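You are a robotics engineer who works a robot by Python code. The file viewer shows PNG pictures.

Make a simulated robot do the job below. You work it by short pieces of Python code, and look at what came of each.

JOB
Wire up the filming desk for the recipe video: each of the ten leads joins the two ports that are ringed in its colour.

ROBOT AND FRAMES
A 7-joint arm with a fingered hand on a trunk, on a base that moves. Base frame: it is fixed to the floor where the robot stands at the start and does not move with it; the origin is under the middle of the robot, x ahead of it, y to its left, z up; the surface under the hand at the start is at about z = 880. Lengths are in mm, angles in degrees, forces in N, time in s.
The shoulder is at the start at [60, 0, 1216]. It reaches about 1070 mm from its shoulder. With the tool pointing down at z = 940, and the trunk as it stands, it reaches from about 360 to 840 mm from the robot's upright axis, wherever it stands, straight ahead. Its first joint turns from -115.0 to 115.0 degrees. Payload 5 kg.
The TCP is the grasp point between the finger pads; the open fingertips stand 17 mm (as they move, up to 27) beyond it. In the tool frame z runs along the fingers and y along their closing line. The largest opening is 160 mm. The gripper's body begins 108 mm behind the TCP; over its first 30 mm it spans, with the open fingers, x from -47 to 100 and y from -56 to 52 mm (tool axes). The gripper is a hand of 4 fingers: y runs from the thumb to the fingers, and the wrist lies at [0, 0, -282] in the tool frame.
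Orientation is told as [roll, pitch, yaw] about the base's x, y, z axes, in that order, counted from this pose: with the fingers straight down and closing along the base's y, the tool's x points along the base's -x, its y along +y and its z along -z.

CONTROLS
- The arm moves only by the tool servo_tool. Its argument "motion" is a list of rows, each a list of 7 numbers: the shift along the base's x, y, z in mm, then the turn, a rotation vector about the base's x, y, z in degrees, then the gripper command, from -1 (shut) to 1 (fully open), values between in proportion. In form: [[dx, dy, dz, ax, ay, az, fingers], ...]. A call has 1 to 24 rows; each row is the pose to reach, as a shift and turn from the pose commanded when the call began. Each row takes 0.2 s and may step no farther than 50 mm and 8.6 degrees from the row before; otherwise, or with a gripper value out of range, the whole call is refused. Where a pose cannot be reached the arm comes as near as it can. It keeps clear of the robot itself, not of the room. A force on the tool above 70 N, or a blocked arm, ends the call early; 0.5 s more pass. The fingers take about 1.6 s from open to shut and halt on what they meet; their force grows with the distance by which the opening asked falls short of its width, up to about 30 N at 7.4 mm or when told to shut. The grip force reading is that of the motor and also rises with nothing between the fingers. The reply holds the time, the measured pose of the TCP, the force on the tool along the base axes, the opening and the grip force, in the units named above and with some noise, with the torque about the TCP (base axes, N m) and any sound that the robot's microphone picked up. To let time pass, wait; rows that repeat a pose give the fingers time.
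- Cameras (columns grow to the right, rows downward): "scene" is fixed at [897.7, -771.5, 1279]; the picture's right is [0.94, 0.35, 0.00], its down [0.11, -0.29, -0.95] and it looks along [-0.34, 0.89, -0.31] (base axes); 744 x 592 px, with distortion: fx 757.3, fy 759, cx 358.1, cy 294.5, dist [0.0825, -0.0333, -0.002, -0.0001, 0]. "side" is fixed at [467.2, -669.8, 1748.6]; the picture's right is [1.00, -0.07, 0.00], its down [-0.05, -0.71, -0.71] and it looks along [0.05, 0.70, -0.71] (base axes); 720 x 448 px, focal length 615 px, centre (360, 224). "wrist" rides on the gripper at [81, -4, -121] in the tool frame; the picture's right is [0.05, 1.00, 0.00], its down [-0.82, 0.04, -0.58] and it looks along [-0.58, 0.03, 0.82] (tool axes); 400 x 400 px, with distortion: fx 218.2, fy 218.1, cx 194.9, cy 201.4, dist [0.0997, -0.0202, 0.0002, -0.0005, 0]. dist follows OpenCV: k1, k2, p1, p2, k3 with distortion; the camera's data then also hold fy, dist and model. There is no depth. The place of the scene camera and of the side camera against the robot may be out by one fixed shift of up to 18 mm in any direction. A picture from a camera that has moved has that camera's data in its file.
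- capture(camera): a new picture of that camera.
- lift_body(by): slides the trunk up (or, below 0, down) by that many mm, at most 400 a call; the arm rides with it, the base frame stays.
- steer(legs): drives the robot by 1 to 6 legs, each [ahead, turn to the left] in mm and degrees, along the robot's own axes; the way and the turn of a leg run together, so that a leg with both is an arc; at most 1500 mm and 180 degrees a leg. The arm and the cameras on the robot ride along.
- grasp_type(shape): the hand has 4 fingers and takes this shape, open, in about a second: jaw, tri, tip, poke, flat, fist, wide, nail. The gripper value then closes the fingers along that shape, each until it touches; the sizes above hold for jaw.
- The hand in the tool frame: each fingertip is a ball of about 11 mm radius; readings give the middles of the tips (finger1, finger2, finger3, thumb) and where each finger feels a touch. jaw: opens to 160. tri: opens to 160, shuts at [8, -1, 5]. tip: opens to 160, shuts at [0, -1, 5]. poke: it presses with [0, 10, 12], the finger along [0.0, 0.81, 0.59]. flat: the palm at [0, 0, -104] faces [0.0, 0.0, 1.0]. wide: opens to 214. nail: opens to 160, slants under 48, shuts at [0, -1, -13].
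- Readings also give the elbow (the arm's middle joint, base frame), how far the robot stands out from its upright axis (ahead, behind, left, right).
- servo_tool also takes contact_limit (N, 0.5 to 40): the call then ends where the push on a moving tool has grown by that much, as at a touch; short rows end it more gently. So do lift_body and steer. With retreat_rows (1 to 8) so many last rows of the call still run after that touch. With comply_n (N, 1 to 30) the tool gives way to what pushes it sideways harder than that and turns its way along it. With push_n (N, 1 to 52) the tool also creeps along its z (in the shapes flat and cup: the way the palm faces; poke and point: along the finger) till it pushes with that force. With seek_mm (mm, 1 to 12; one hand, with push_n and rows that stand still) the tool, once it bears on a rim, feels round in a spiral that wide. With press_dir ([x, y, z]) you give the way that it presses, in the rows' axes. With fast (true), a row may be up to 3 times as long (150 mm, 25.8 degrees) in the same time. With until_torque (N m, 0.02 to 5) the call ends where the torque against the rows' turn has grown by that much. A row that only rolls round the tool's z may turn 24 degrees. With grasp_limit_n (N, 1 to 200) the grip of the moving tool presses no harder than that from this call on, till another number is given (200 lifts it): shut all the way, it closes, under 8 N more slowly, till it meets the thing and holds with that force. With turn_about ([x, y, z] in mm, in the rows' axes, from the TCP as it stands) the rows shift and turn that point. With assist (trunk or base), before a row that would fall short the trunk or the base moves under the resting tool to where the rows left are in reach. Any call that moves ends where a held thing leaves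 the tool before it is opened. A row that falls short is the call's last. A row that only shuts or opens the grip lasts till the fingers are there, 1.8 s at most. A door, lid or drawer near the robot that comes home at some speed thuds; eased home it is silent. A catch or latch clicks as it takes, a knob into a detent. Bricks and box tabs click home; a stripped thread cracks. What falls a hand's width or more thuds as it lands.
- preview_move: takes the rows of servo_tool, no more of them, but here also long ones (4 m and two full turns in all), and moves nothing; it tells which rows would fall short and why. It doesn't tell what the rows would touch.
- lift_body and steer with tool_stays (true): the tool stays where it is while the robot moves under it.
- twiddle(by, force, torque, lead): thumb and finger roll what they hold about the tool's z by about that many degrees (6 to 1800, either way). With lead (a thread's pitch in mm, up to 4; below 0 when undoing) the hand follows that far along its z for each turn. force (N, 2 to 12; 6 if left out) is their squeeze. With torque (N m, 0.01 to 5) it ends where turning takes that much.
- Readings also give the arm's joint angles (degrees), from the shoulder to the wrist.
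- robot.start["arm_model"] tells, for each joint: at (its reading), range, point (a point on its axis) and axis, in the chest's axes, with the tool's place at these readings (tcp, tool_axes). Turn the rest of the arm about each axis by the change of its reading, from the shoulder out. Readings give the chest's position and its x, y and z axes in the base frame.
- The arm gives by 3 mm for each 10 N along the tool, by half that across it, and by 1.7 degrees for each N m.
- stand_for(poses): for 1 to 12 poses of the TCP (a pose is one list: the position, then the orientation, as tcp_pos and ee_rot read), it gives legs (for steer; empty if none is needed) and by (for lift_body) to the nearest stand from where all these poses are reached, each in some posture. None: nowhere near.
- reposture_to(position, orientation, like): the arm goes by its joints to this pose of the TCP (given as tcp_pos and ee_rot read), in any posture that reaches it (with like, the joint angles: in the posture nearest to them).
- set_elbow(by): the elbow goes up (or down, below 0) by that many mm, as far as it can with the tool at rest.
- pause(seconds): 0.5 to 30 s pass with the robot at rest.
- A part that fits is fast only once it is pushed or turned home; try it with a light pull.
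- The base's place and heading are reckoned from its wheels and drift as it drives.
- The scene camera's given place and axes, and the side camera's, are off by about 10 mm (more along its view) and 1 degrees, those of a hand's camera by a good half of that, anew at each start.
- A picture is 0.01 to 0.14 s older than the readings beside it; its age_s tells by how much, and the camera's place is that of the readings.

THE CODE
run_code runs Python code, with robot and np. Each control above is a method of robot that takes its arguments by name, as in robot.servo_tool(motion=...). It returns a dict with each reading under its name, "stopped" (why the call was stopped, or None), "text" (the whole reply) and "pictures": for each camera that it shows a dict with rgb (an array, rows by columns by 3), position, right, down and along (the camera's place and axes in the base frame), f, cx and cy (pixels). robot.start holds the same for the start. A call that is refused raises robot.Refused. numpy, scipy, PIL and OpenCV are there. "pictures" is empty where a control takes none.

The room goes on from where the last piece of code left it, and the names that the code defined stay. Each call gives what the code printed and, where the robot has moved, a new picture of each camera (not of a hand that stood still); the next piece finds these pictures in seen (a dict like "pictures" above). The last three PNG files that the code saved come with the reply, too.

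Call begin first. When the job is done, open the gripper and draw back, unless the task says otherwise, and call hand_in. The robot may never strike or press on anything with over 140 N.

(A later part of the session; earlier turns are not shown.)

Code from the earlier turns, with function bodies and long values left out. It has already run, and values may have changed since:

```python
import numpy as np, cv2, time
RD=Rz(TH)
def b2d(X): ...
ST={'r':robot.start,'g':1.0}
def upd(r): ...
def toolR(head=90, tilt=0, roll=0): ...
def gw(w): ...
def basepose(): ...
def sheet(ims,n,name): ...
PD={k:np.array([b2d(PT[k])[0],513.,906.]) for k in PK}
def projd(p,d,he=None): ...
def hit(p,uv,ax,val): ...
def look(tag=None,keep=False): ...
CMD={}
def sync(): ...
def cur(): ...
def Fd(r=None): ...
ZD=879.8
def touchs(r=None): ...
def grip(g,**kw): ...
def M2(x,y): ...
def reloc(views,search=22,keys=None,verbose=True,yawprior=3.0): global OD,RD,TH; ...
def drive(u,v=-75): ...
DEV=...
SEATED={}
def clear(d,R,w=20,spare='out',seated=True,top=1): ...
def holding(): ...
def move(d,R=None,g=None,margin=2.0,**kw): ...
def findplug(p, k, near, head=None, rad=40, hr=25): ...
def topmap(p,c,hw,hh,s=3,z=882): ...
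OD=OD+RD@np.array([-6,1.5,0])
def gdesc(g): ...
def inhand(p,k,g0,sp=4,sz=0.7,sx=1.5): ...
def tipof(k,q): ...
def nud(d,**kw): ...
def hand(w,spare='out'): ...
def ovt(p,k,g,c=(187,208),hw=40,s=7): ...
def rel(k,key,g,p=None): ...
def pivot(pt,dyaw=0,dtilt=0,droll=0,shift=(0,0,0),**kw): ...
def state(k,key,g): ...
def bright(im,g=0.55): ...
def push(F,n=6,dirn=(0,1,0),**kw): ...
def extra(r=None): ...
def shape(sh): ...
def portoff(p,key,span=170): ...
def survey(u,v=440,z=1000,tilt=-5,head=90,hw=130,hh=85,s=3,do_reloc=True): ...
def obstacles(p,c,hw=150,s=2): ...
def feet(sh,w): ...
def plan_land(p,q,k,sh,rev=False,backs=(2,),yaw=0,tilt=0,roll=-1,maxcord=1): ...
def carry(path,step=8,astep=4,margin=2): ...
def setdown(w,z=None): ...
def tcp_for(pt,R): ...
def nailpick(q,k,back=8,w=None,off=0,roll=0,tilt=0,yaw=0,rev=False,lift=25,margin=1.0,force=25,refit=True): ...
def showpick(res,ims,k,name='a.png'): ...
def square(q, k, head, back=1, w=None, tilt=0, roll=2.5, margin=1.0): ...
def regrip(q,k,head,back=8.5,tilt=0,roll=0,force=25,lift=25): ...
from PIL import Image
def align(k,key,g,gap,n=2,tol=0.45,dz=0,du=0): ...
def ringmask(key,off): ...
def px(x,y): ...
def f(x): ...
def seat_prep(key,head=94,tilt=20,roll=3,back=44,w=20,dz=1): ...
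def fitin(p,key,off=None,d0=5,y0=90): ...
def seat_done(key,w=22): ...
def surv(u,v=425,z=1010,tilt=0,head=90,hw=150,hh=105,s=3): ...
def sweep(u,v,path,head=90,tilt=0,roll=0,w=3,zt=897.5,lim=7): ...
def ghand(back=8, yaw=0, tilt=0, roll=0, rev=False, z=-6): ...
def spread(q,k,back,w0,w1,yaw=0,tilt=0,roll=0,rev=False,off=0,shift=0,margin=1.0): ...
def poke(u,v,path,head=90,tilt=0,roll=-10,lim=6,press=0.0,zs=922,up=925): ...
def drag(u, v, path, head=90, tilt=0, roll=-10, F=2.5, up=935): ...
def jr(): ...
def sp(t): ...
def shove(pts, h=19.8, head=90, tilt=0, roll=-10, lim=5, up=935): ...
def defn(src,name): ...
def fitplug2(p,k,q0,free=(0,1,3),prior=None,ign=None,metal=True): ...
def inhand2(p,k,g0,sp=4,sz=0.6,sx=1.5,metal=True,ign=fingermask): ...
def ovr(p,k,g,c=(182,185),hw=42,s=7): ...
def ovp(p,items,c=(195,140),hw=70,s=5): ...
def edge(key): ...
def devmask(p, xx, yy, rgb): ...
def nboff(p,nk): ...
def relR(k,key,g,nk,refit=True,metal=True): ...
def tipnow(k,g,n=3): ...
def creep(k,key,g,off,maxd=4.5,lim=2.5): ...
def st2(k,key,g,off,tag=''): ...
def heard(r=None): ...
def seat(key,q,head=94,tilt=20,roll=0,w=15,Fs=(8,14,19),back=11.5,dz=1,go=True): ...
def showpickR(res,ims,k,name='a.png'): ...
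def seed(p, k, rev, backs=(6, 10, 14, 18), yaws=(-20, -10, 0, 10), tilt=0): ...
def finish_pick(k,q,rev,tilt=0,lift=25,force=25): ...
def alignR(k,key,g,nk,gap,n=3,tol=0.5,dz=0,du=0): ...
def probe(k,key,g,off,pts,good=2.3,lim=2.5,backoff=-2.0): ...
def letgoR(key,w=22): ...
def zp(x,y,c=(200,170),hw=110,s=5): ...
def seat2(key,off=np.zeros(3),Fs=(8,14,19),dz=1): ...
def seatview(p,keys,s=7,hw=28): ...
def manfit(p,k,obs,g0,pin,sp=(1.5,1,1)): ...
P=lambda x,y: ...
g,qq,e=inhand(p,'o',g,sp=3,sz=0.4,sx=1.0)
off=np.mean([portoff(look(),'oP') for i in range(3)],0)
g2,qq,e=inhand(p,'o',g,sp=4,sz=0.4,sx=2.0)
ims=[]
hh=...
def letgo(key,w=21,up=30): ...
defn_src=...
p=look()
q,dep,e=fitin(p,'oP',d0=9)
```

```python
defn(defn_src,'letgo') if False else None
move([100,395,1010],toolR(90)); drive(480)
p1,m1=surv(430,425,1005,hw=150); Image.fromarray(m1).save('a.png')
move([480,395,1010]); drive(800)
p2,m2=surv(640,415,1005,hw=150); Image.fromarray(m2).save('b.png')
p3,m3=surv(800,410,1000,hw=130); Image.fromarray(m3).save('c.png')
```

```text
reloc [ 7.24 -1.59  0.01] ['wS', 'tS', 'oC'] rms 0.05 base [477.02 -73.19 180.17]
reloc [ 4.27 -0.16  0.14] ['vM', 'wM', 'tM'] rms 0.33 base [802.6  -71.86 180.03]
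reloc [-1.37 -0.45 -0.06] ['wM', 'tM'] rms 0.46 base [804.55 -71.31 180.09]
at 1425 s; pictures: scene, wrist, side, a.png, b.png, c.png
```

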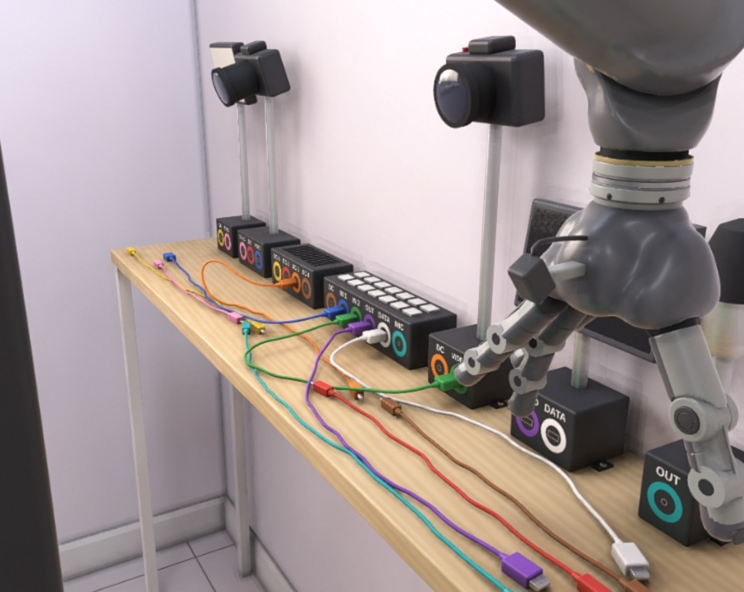

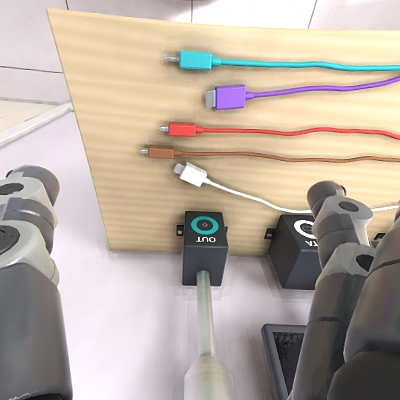

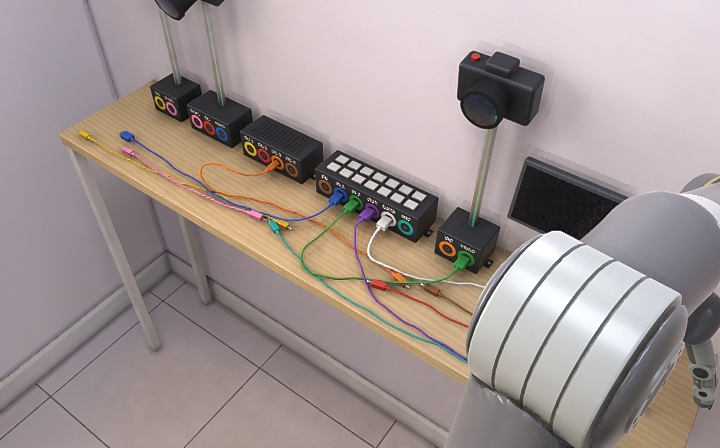

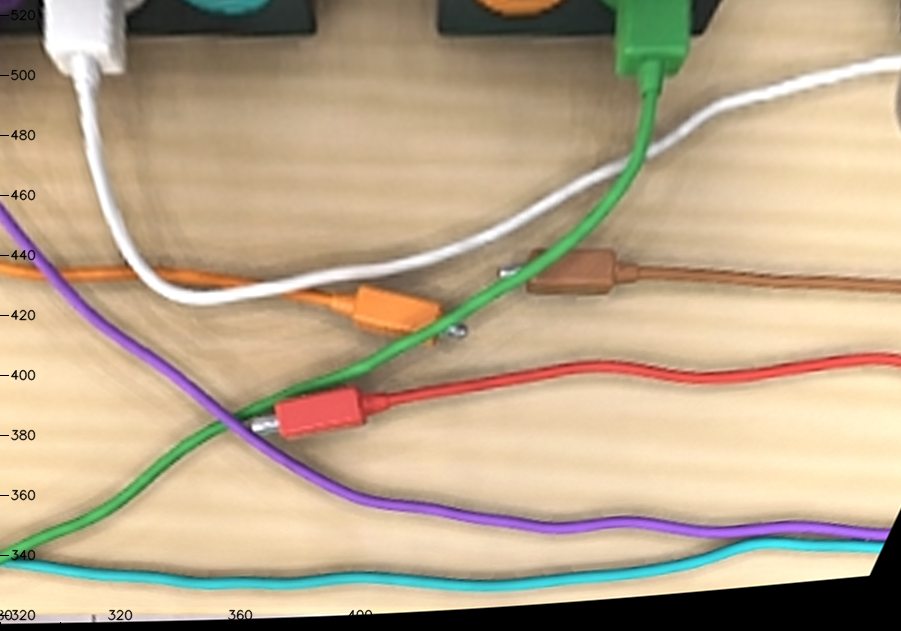

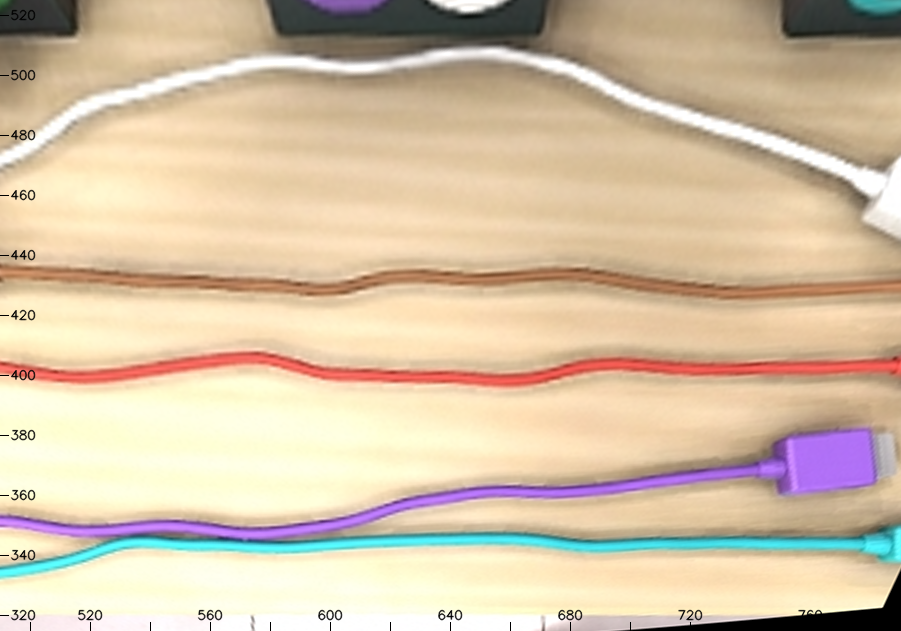

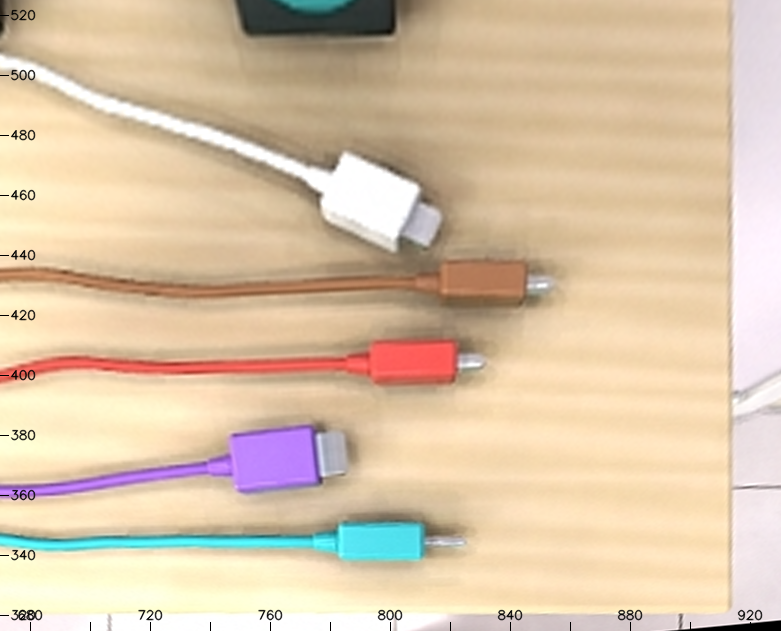

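```python
move([830,430,990]); shape('poke'); grip(1)
print(ST['r']['fingertips'])
for k,n,h in(('w',(793,457),-22),('n',(831,431),0),('r',(807,405),0),('v',(761,372),5),('t',(797,345),0)):
    print(k,findplug(p3,k,n,h,rad=25))
for tilt in (0,8,14):
    R=toolR(90,tilt,-10); print(tilt,(np.array(ST['r']['fingertips'])@(RD.T@R).T).round(1).tolist(),clear([765,470,900],R,20,top=3))
```

```text
[[29.6, 14.8, -39.1], [0.3, 14.4, -39.5], [-29.6, 13.2, -38.8], [-0.1, -0.9, 3.8]]
w (array([793.64, 455.91, 885.45, -23.99,   0.  ,   0.  ]), 0.18512160009638134, np.float32(0.73222935))
n (array([829.02, 429.7 , 885.7 ,   1.34,   0.  ,   0.  ]), 0.3038158276489806, np.float32(0.86347854))
r (array([807.28, 403.62, 885.7 ,   2.56,   0.  ,   0.  ]), 0.2137838237298216, np.float32(0.9175264))
v (array([762.28, 371.43, 885.45,   7.36,   0.  ,   0.  ]), 0.1766148050180779, np.float32(0.942248))
t (array([797.17, 344.48, 885.7 ,   0.2 ,   0.  ,   0.  ]), 0.14781611245954307, np.float32(0.9529258))
0 [[-21.4, -29.6, 35.9], [-21.0, -0.3, 36.4], [-19.7, 29.6, 35.9], [1.5, 0.1, -3.6]] [(-4.3, 'palm', 'michead'), (1.0, 'f3', 'mon'), (23.3, 'palm', 'pole4')]
8 [[-20.6, -34.8, 31.5], [-21.0, -5.8, 36.0], [-20.4, 23.9, 39.6], [1.5, 0.6, -3.5]] [(5.2, 'f3', 'mon'), (14.3, 'palm', 'michead'), (31.0, 'thumb', 'mic')]
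14 [[-19.9, -38.2, 27.7], [-20.8, -9.8, 35.2], [-20.8, 19.3, 41.8], [1.5, 1.0, -3.5]] [(7.3, 'f3', 'mon'), (28.0, 'palm', 'michead'), (30.6, 'thumb', 'mic')]
at 1428 s; pictures: scene, wrist, side
```

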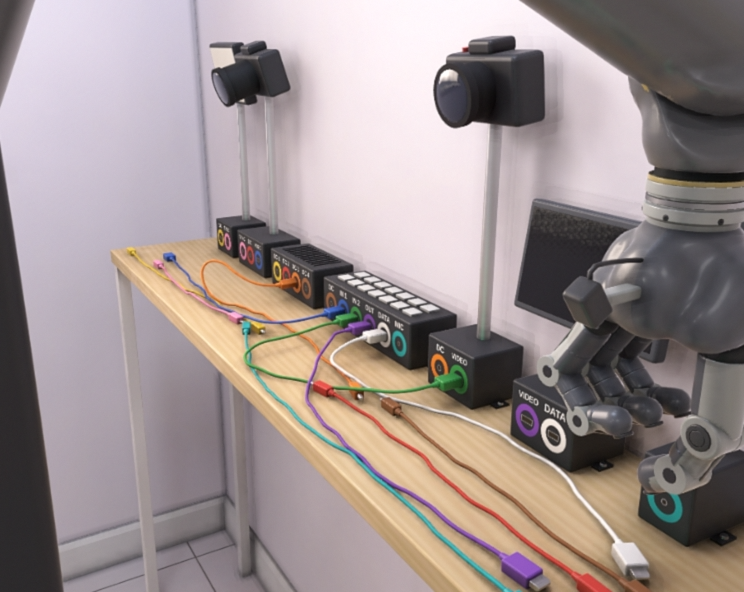

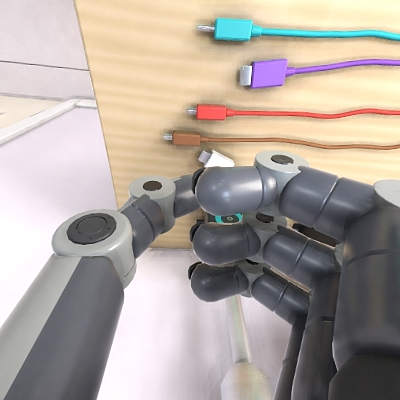

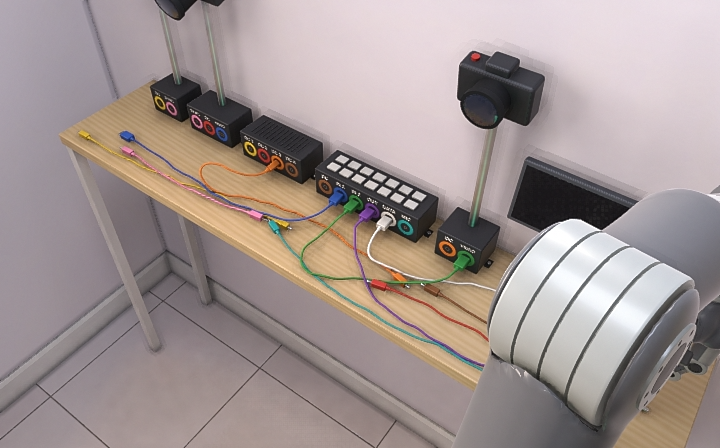

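```python
shove([(833,456),(800,459),(775,464),(758,468)],tilt=14,up=945)
move([790,420,1000],toolR(90)); shape('nail'); p=look(); reloc(p); Image.fromarray(topmap(p,[780,420],130,105,3)).save('a.png')
```

```text
down: ball [832.52 457.36  21.05] False
    [800.33 460.32  20.85] [ 0.84 -0.2   1.6 ] None
    [775.75 464.42  19.75] [0.18 0.55 0.8 ] None
    [758.46 467.58  21.45] [-0.55  0.18  0.1 ] None
reloc [ 0.2   1.16 -0.05] ['wM', 'tM'] rms 0.36 base [804.83 -72.4  180.14]
at 1441 s; pictures: scene, wrist, side, a.png
```

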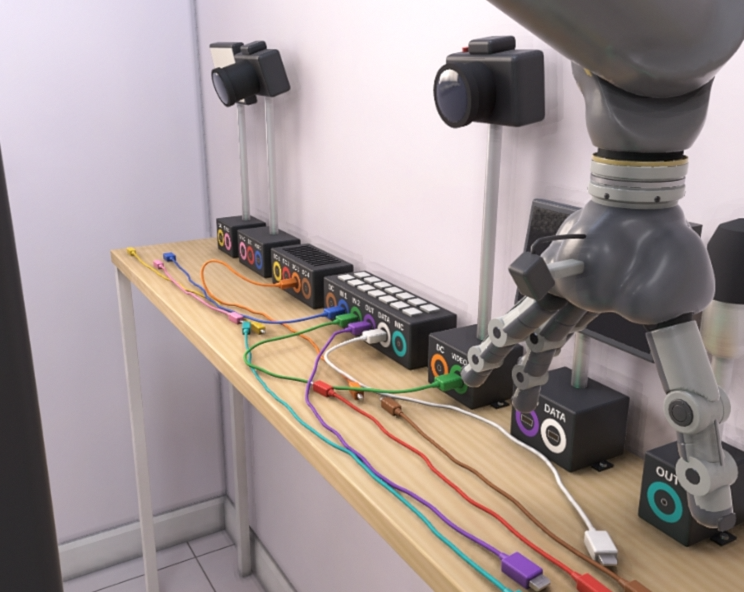

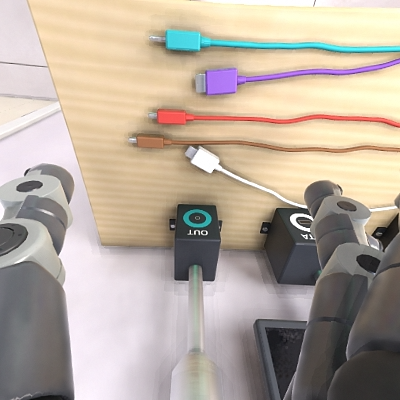

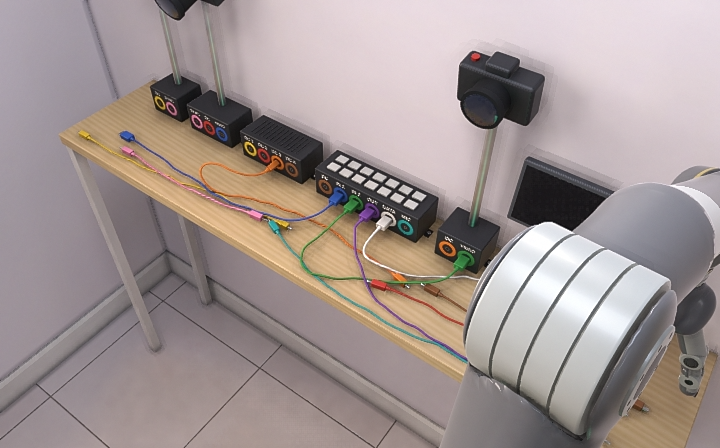

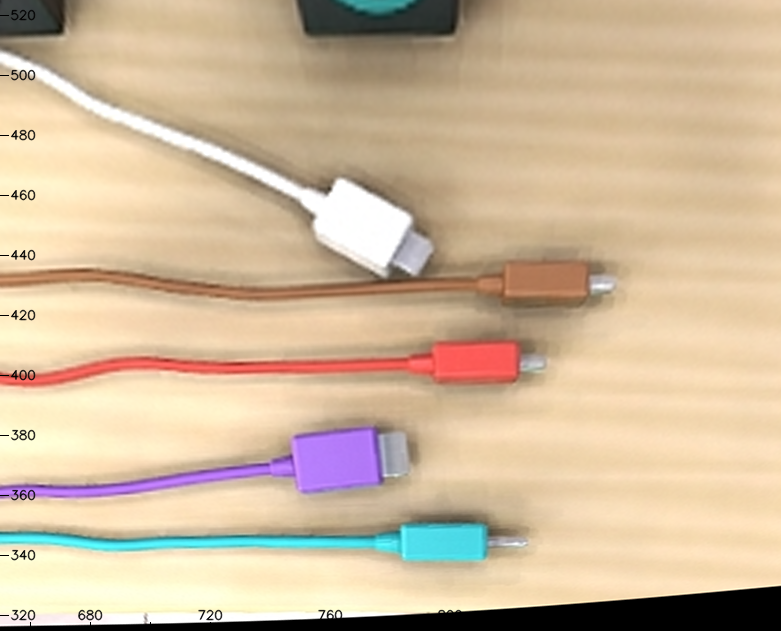

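```python
shove([(812,446),(785,447),(762,451),(748,455)],tilt=14,up=935)
shove([(782,417),(785,428),(787,437)],tilt=10,up=945)
move([790,420,1000],toolR(90)); shape('nail'); p=look(); reloc(p); Image.fromarray(topmap(p,[780,420],130,105,3)).save('a.png')
```

```text
down: ball [812.7  446.05  20.42] False
    [784.3  448.28  19.82] [0.57 0.1  0.4 ] None
    [764.23 450.2   20.92] [ 1.02 -1.63  2.3 ] None
    [749.46 454.87  20.72] [ 1.61 -0.33  3.1 ] None
down: ball [783.33 418.94  19.09] False
    [785.77 428.47  18.89] [-0.14  0.01  0.1 ] None
    [785.16 437.87  18.89] [ 0.55 -0.18  0.1 ] None
reloc [-0.76 -0.4  -0.01] ['wM', 'tM'] rms 0.31 base [805.7  -71.97 180.15]
at 1462 s; pictures: scene, wrist, side, a.png
```

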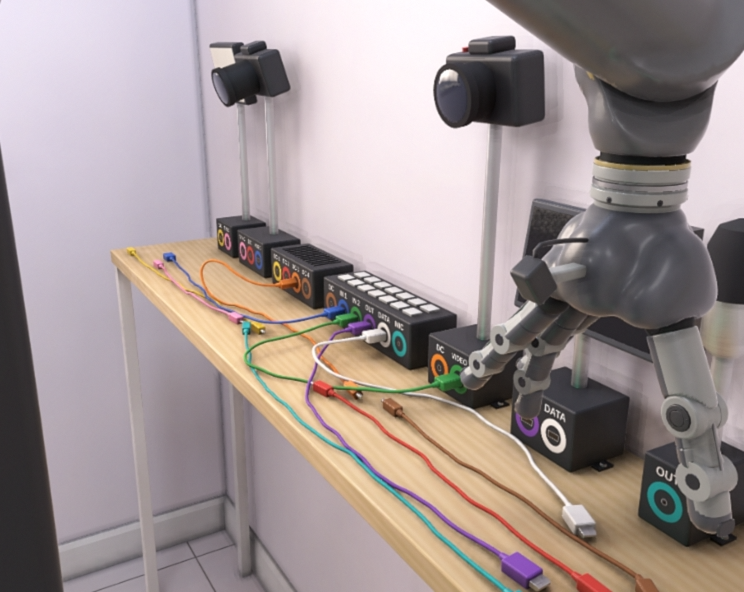

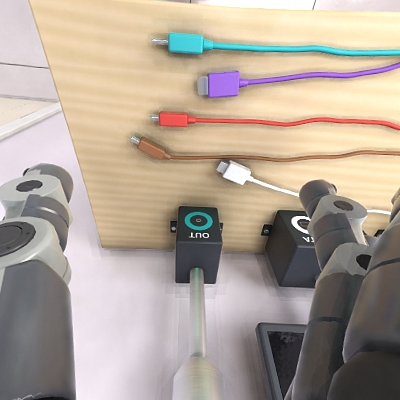

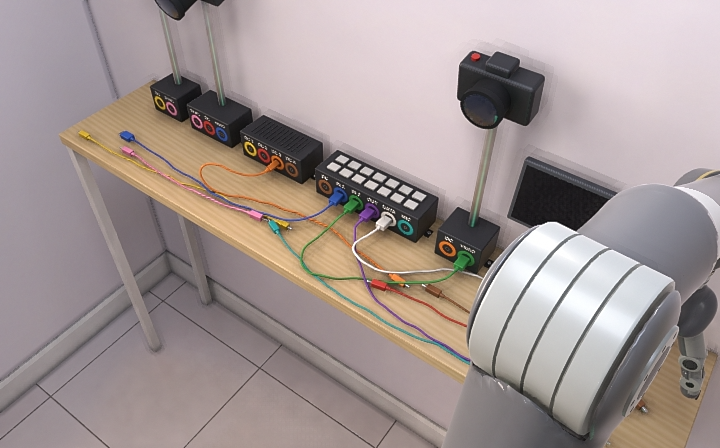

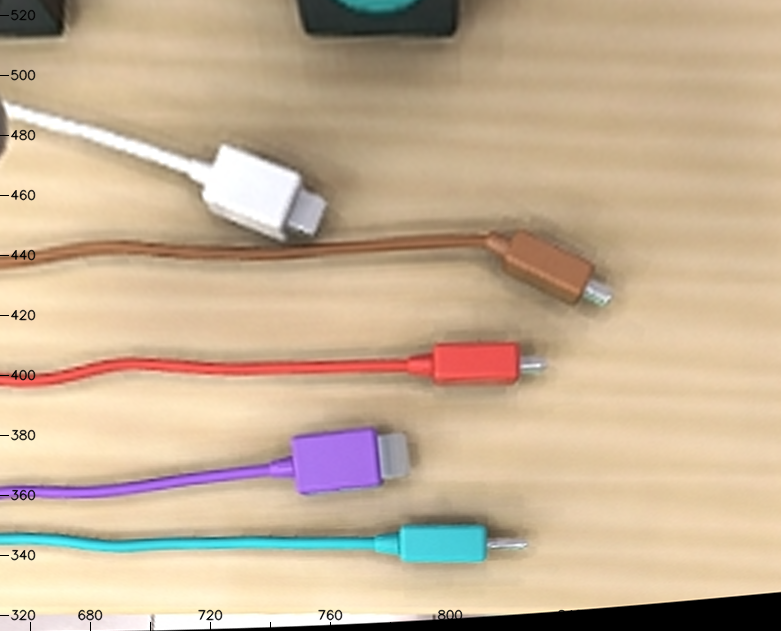

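```python
qr,e,sc=findplug(p,'r',(807,404),2,rad=20); print(qr,e)
for yaw in (0,-6):
    L,im=plan_land(p,qr,'r','nail',True,(9,8,7),yaw=yaw,tilt=-13,roll=2.5)
Image.fromarray(im).save('a.png')
grip(gw(22),grasp_limit_n=200)
move([770,370,1000],toolR(45)); move([770,370,1000],toolR(-30)); move([770,380,1000],toolR(-100)); move([790,395,970],toolR(-150,-6)); move([798,404,940],toolR(-180,-13,2.5)); print(jr())
```

```text
[807.89 403.3  885.7    2.61   0.     0.  ] 0.24047542679014394
landing {'back': 9, 'w': 20.399999999999995, 'off': 0.0} cord gap 3.5 plug gap 0.0 swept [0.29 0.  ] (30.7, 'thumb', 'mic')
landing {'back': 9, 'w': 20.399999999999995, 'off': 0.0} cord gap 3.5 plug gap 0.0 swept [0. 0.] (29.4, 'thumb', 'mic')
([130.0, -350.0], [47.1, 25.0, -50.5, 110.6, -10.5, 64.0, 153.3])
at 1476 s; pictures: scene, wrist, side, a.png
```

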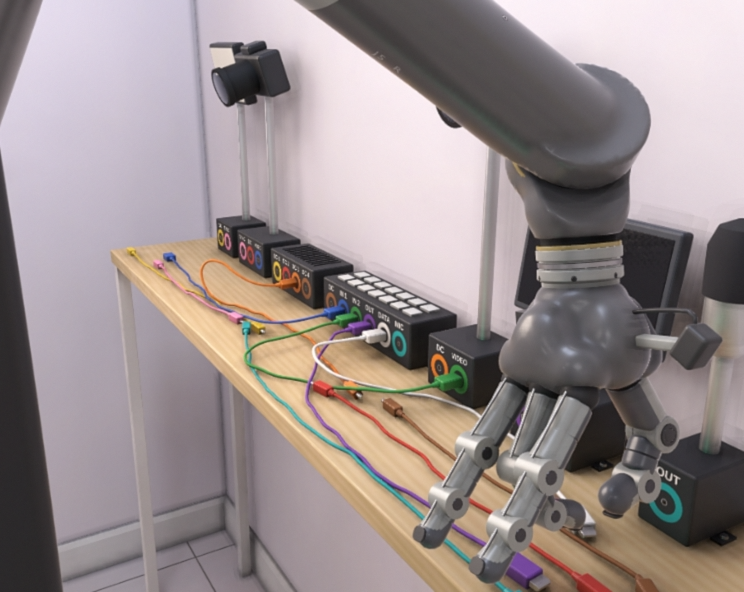

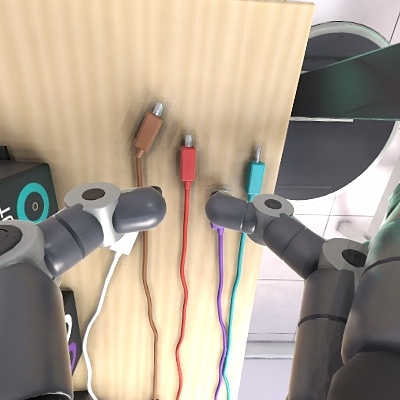

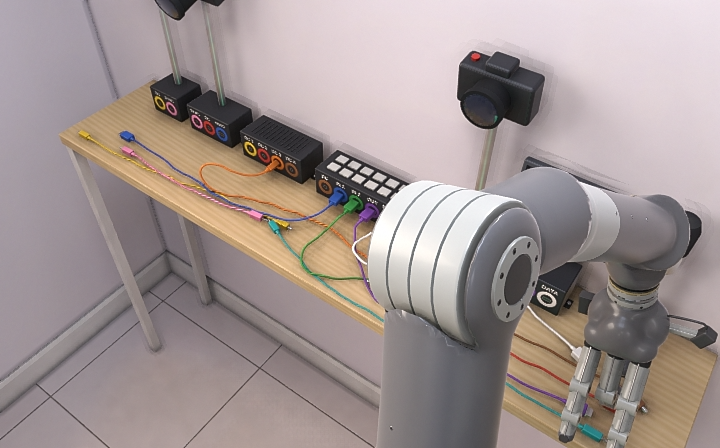

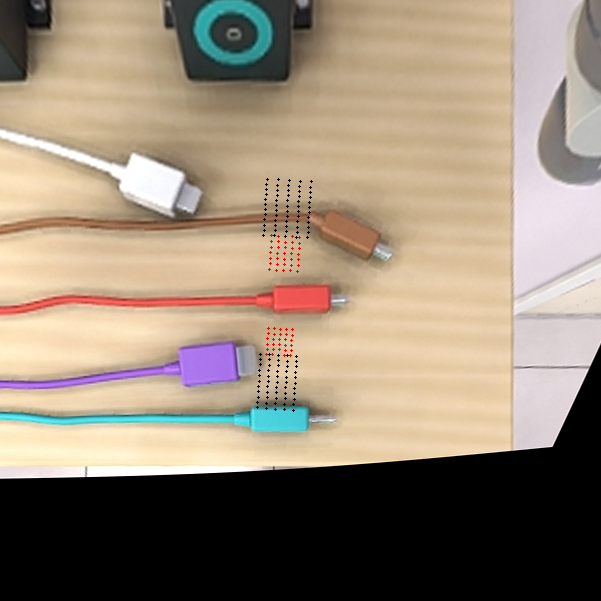

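```python
print(ST['r']['grip_width'])
res,ims=nailpick(qr,'r',back=9,w=20.5,off=-1,roll=2.5,tilt=-13,yaw=0,rev=True,lift=25)
showpickR(res,ims,'r')
```

```text
22.3
refit [ 0.96 -0.02] -1.7 0.2
down [801.86 401.97 879.3 ] F [ 0.23 -0.73  3.4 ] tips [24.93 12.22 12.55 11.92] [None, 51.8, None, -22.4]
shut 5.3 25.0 [None, [-0.2, 4.3, -11.8], None, [-1.0, -8.4, -12.5]]
on desk: centre(tool) [ 6.97 -2.08 -4.25] yaw 179.5 pitchup -13.2 roll 2.6 0.22
lifted : centre(tool) [ 7.35 -2.03 -3.71] yaw 179.5 pitchup -15.3 roll 3.5 0.22 w 5.2 [None, [0.5, 3.9, -12.1], None, [-0.5, -7.8, -12.3]]
at 1488 s; pictures: scene, wrist, side, a.png
```

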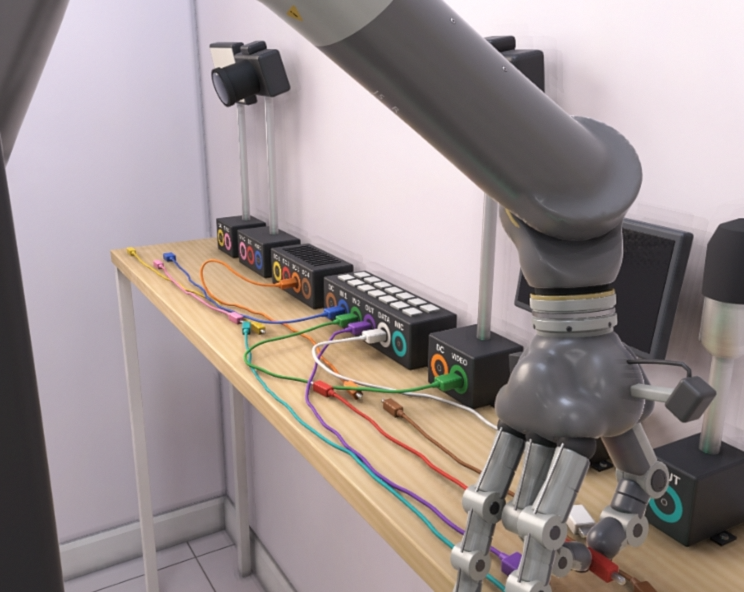

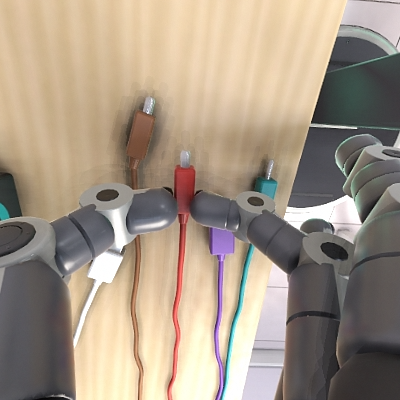

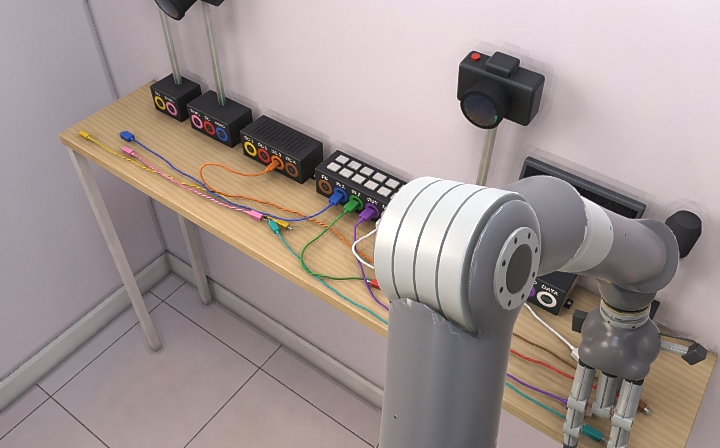

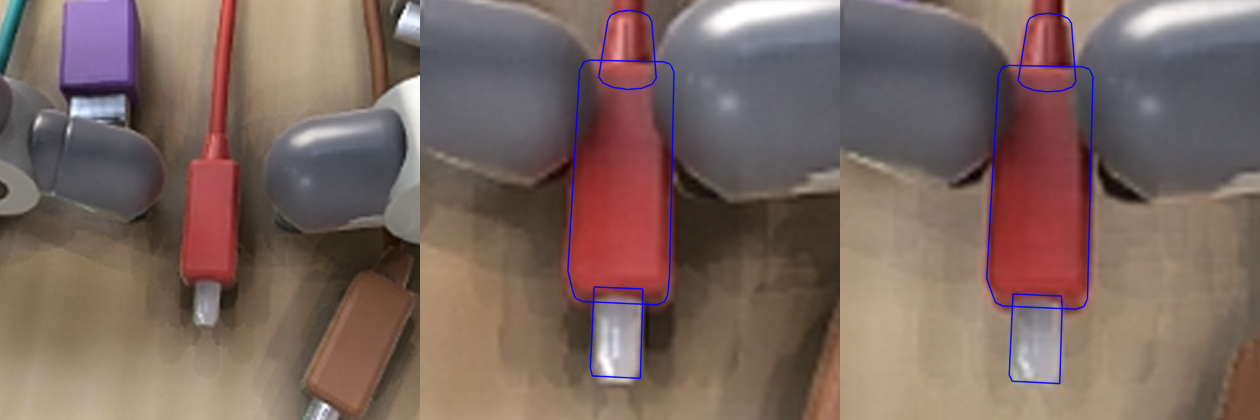

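```python
g=res[1]; R=CMD['R']
for d in([825,400,950],[810,398,1060],[770,395,1180]):
    r=move(d,R,step=20); print(d,Fd(),ST['r']['grip_width'],ST['r']['finger_force'],r['stopped'])
    if r['stopped'] or not holding(): break
print(jr())
```

```text
[825, 400, 950] [-0.57 -0.1  -0.5 ] 5.2 10.8 None
[810, 398, 1060] [-0.04  0.5  -0.7 ] 5.2 11.4 None
[770, 395, 1180] [-0.41  0.17 -0.1 ] 5.1 10.9 None
([30.0, -320.0], [37.3, 11.0, -55.9, 88.1, -37.8, 105.7, 141.9])
at 1492 s; pictures: scene, wrist, side
```

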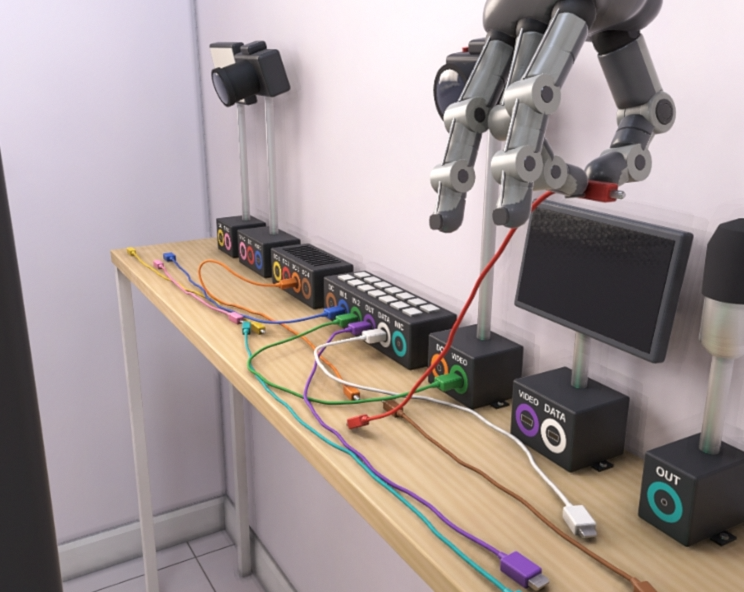

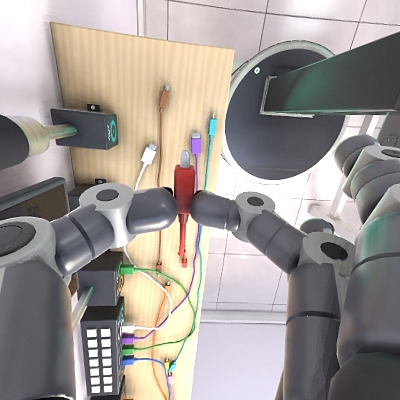

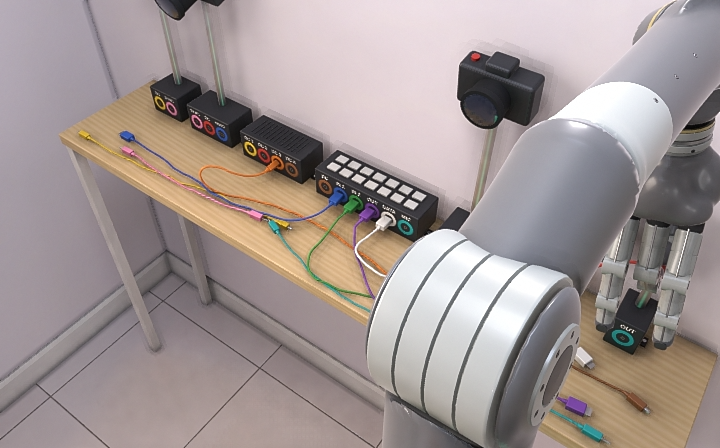

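```python
print(ST['r']['text'][-900:])
r=upd(robot.lift_body(by=170)); sync(); print(r['stopped'],cur(),Fd(),ST['r']['grip_width'],ST['r']['finger_force'])
```

```text
clock: 1492.4
tcp_pos: [860.8, -263.5, 1180.0]
ee_rot: [2.8, 13.2, 141.8]
wrist_force: [-0.2, 0.4, -0.1]
moment: [0.02, -0.01, 0.0]
grip_width: 5.1
finger_force: 10.9
shape: nail
fingertips: [[29.7, 94.2, 4.2], [0.1, 13.0, -11.6], [-30.1, 94.5, 5.0], [-0.3, -17.2, -13.7]]
touch: [-, [0.0, 4.5, -10.9], -, [0.2, -7.6, -12.1]]
joint angles: [37.3, 11.0, -55.9, 88.1, -37.8, 105.7, 141.9]
elbow: [549.0, -501.4, 1442.7]
joints allow a turn about the tool's z of: [30.0, -320.0]
trunk travel left (down, up): [-677.0, 313.0]
robot x, y, heading: [579.8, -642.0, 139.2]
stands out: [302.0, 302.0, 345.0, 556.0]
chest position: [581.6, -642.0, 1068.4]
chest axes: [[-0.7588, 0.6513, 0.0], [-0.6513, -0.7588, 0.0], [0.0, 0.0, 1.0]]
stops so far: 1
None [ 768.74  397.73 1348.4 ] [ 0.13 -0.15 -0.1 ] 5.1 10.8
at 1495 s; pictures: scene, wrist, side
```

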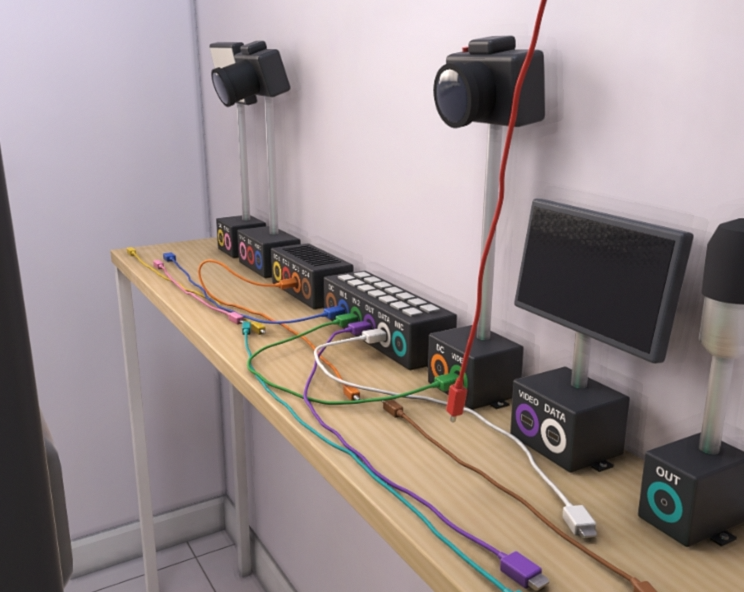

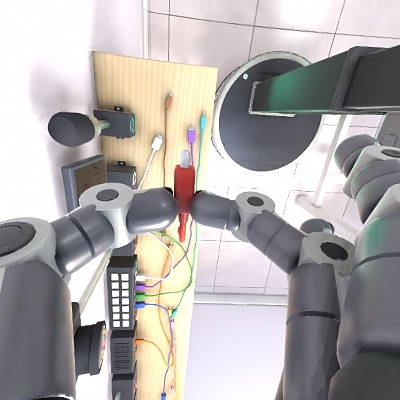

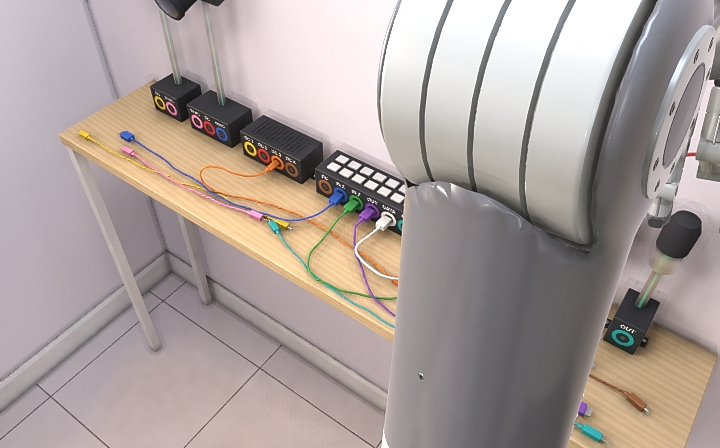

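```python
r=upd(robot.lift_body(by=35)); sync(); print(cur())
drive(330); print(basepose(),Fd(),holding())
drive(-150); print(basepose(),cur(),Fd(),holding(),ST['r']['grip_width'])
p=look(); reloc(p); Image.fromarray(cv2.resize(p['rgb'],(800,800),interpolation=cv2.INTER_CUBIC)).save('a.png')
```

```text
[ 769.21  398.4  1384.6 ]
(np.float64(313.8844621115196), np.float64(-79.93830205242944), np.float64(181.04666328567154)) [ 0.06 -0.22 -1.  ] True
(np.float64(-175.85442003874144), np.float64(-76.56675786426446), np.float64(180.34666328567155)) [-211.55  394.11 1384.4 ] [-0.59 -0.38 -0.1 ] True 5.1
reloc: too few rings 0
at 1506 s; pictures: scene, wrist, side, a.png
```

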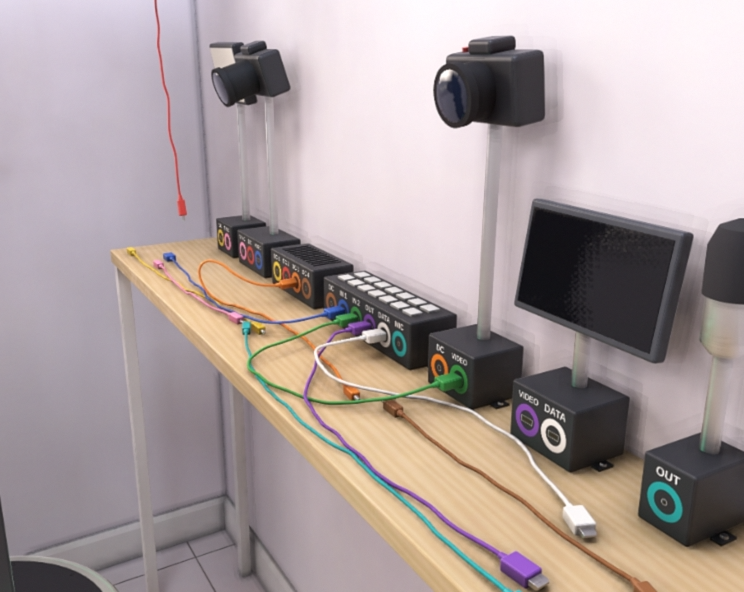

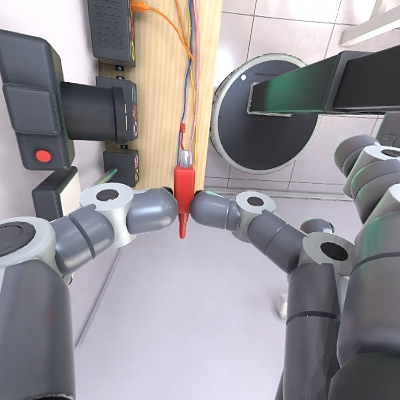

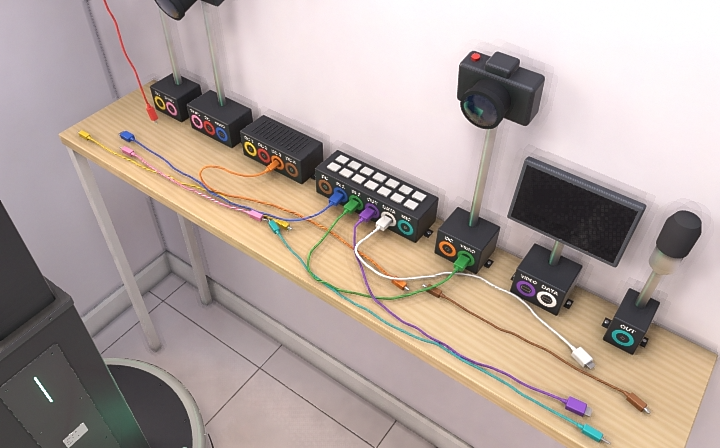

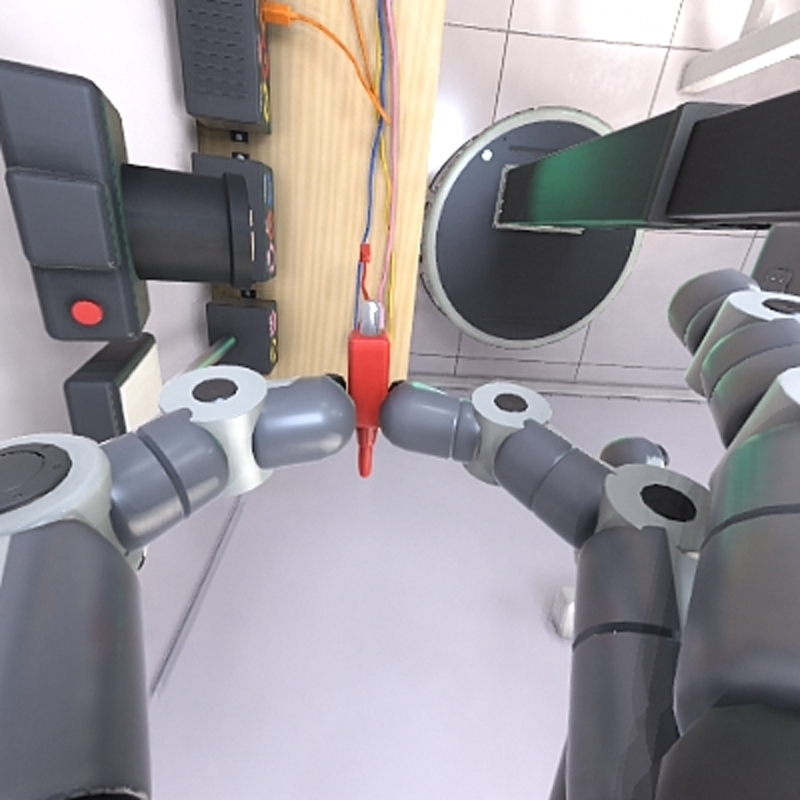

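```python
def drawdev(p,s=2):
    im=cv2.resize(np.ascontiguousarray(p['rgb']),None,fx=s,fy=s,interpolation=cv2.INTER_CUBIC)
    def line(a,b,col=(0,255,0)):
        P=np.linspace(a,b,20); c=(P-b2d(p['X']))
        uv=projd(p,P); ok=np.isfinite(uv).all(1)&(np.abs(uv-200).max(1)<260)
        if ok.sum()>1: cv2.polylines(im,[((uv[ok]+0.5)*s*16).astype(np.int32)],False,col,1,cv2.LINE_AA,4)
    for n,(a,b) in DEV.items():
        if abs((a+b)/2-b2d(p['X'])[0])>400: continue
        line([a,513,949.8],[b,513,949.8]); line([a,513,ZD],[b,513,ZD])
        for x in(a,b): line([x,513,949.8],[x,592,949.8]); line([x,513,949.8],[x,513,ZD])
    u=b2d(p['X'])[0]; line([u-250,320,ZD],[u+250,320,ZD]); return im
Image.fromarray(drawdev(p)).save('a.png')
for z in (950,975,1000): print(hit(p,np.array([183,127.]),2,z))
```

```text
[-198.46  391.2   950.  ]
[-196.86  391.67  975.  ]
[-195.26  392.14 1000.  ]
at 1506 s; pictures: a.png
```

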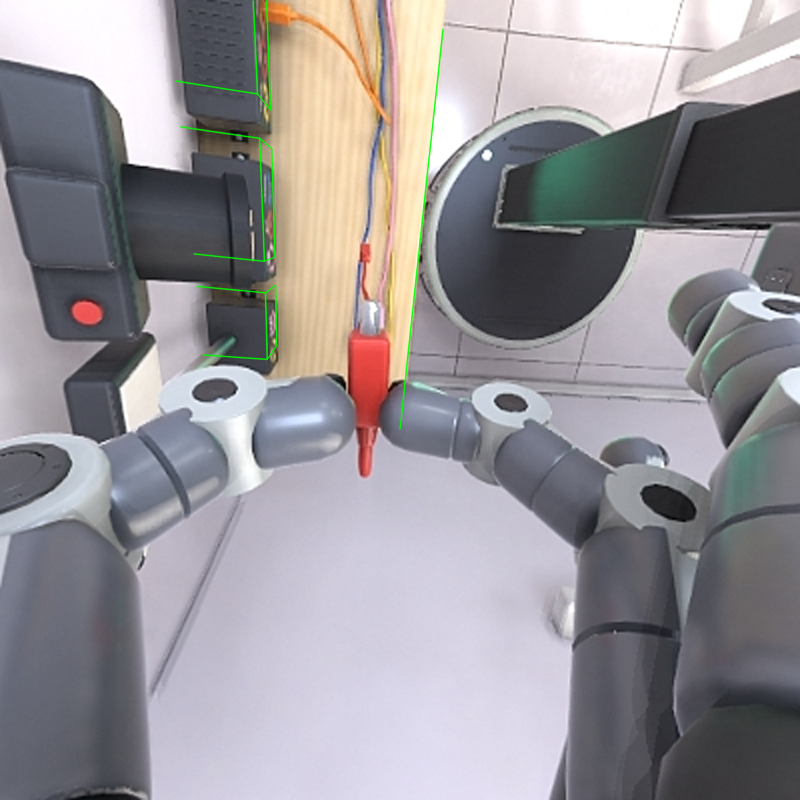

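```python
OD=OD+RD@np.array([-21,0,0.]); 
ims=[]
for i in range(4):
    upd(robot.pause(seconds=1.3)); a=robot.capture(camera='side')['pictures']['side']['rgb']; ims.append(cv2.resize(a[:200,40:260],None,fx=1.5,fy=1.5))
sheet(ims,4,'b.png'); p=look(); Image.fromarray(drawdev(p)).save('a.png'); print(cur(),basepose())
```

```text
[-190.55  394.11 1384.4 ] (np.float64(-154.63782042440667), np.float64(-76.51121862525262), np.float64(180.34666328567155))
at 1514 s; pictures: scene, wrist, side, b.png, a.png
```

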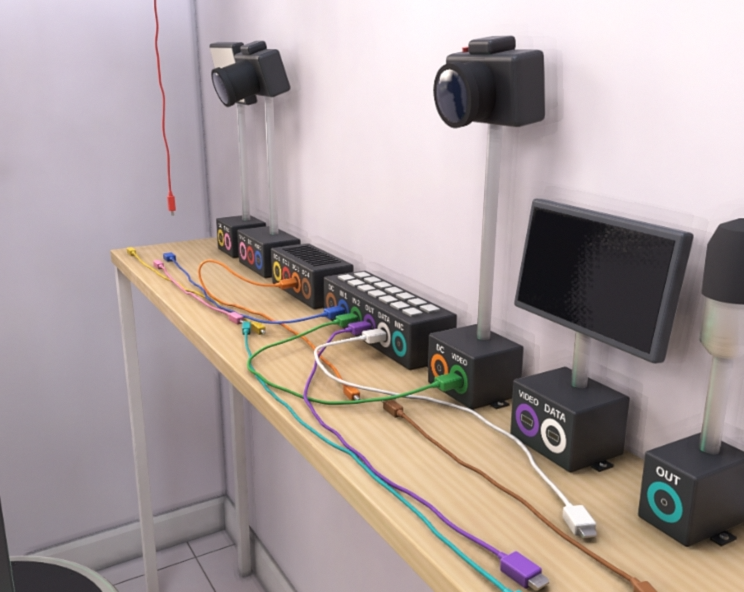

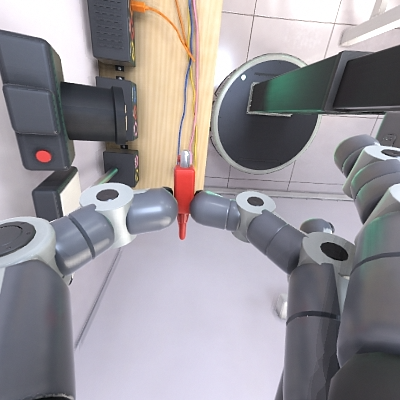

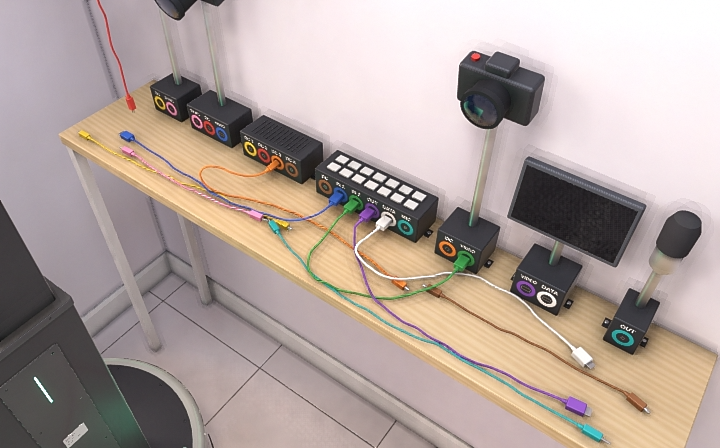

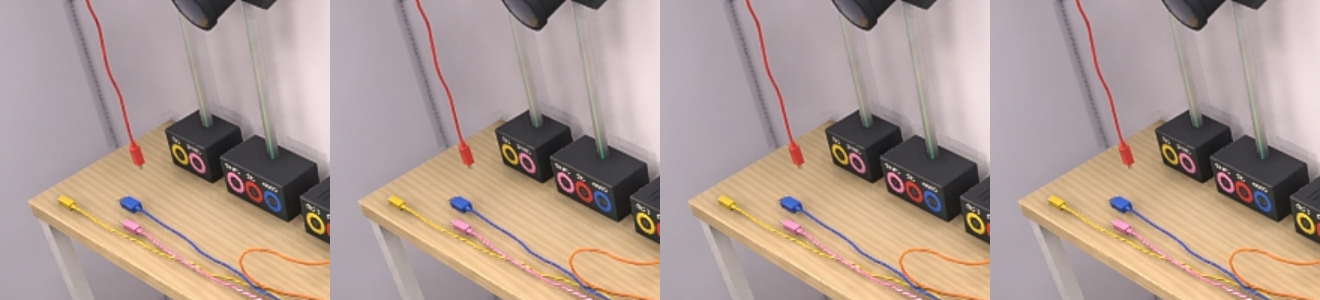

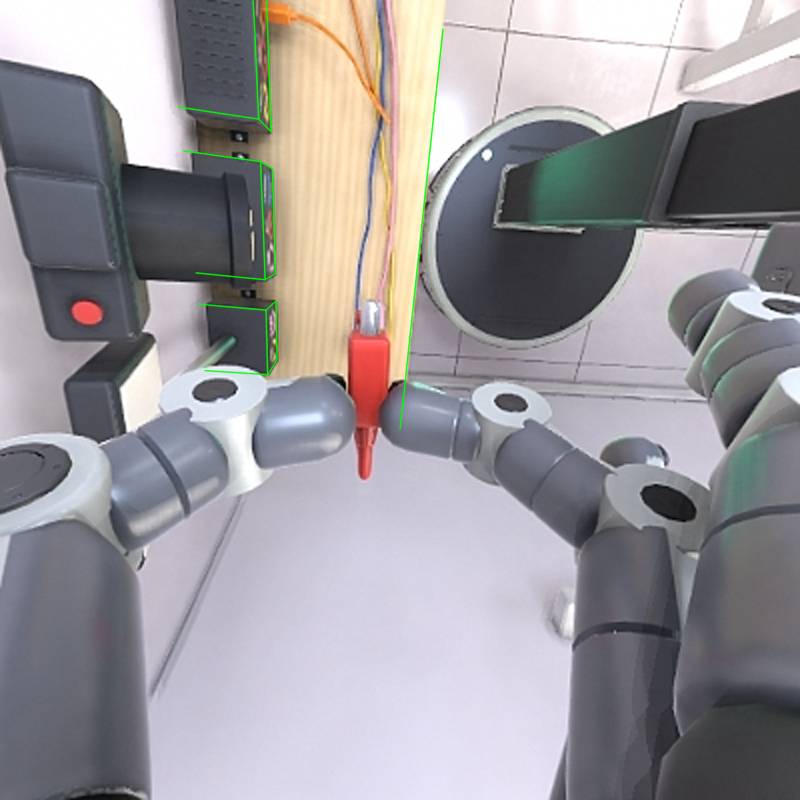

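```python
R=toolR(-178,-13,2.5)
move([-300,428,1384],R,step=8); upd(robot.pause(seconds=3)); print(jr())
move([-300,428,1318],R,step=8); upd(robot.pause(seconds=1))
a=robot.capture(camera='side')['pictures']['side']['rgb']; Image.fromarray(cv2.resize(a[:200,20:280],None,fx=3,fy=3,interpolation=cv2.INTER_CUBIC)).save('a.png')
p=look(); Image.fromarray(drawdev(p)).save('b.png')
```

```text
(None, [36.9, 20.8, -51.1, 76.9, -34.0, 113.3, 144.3])
at 1524 s; pictures: scene, wrist, side, a.png, b.png
```

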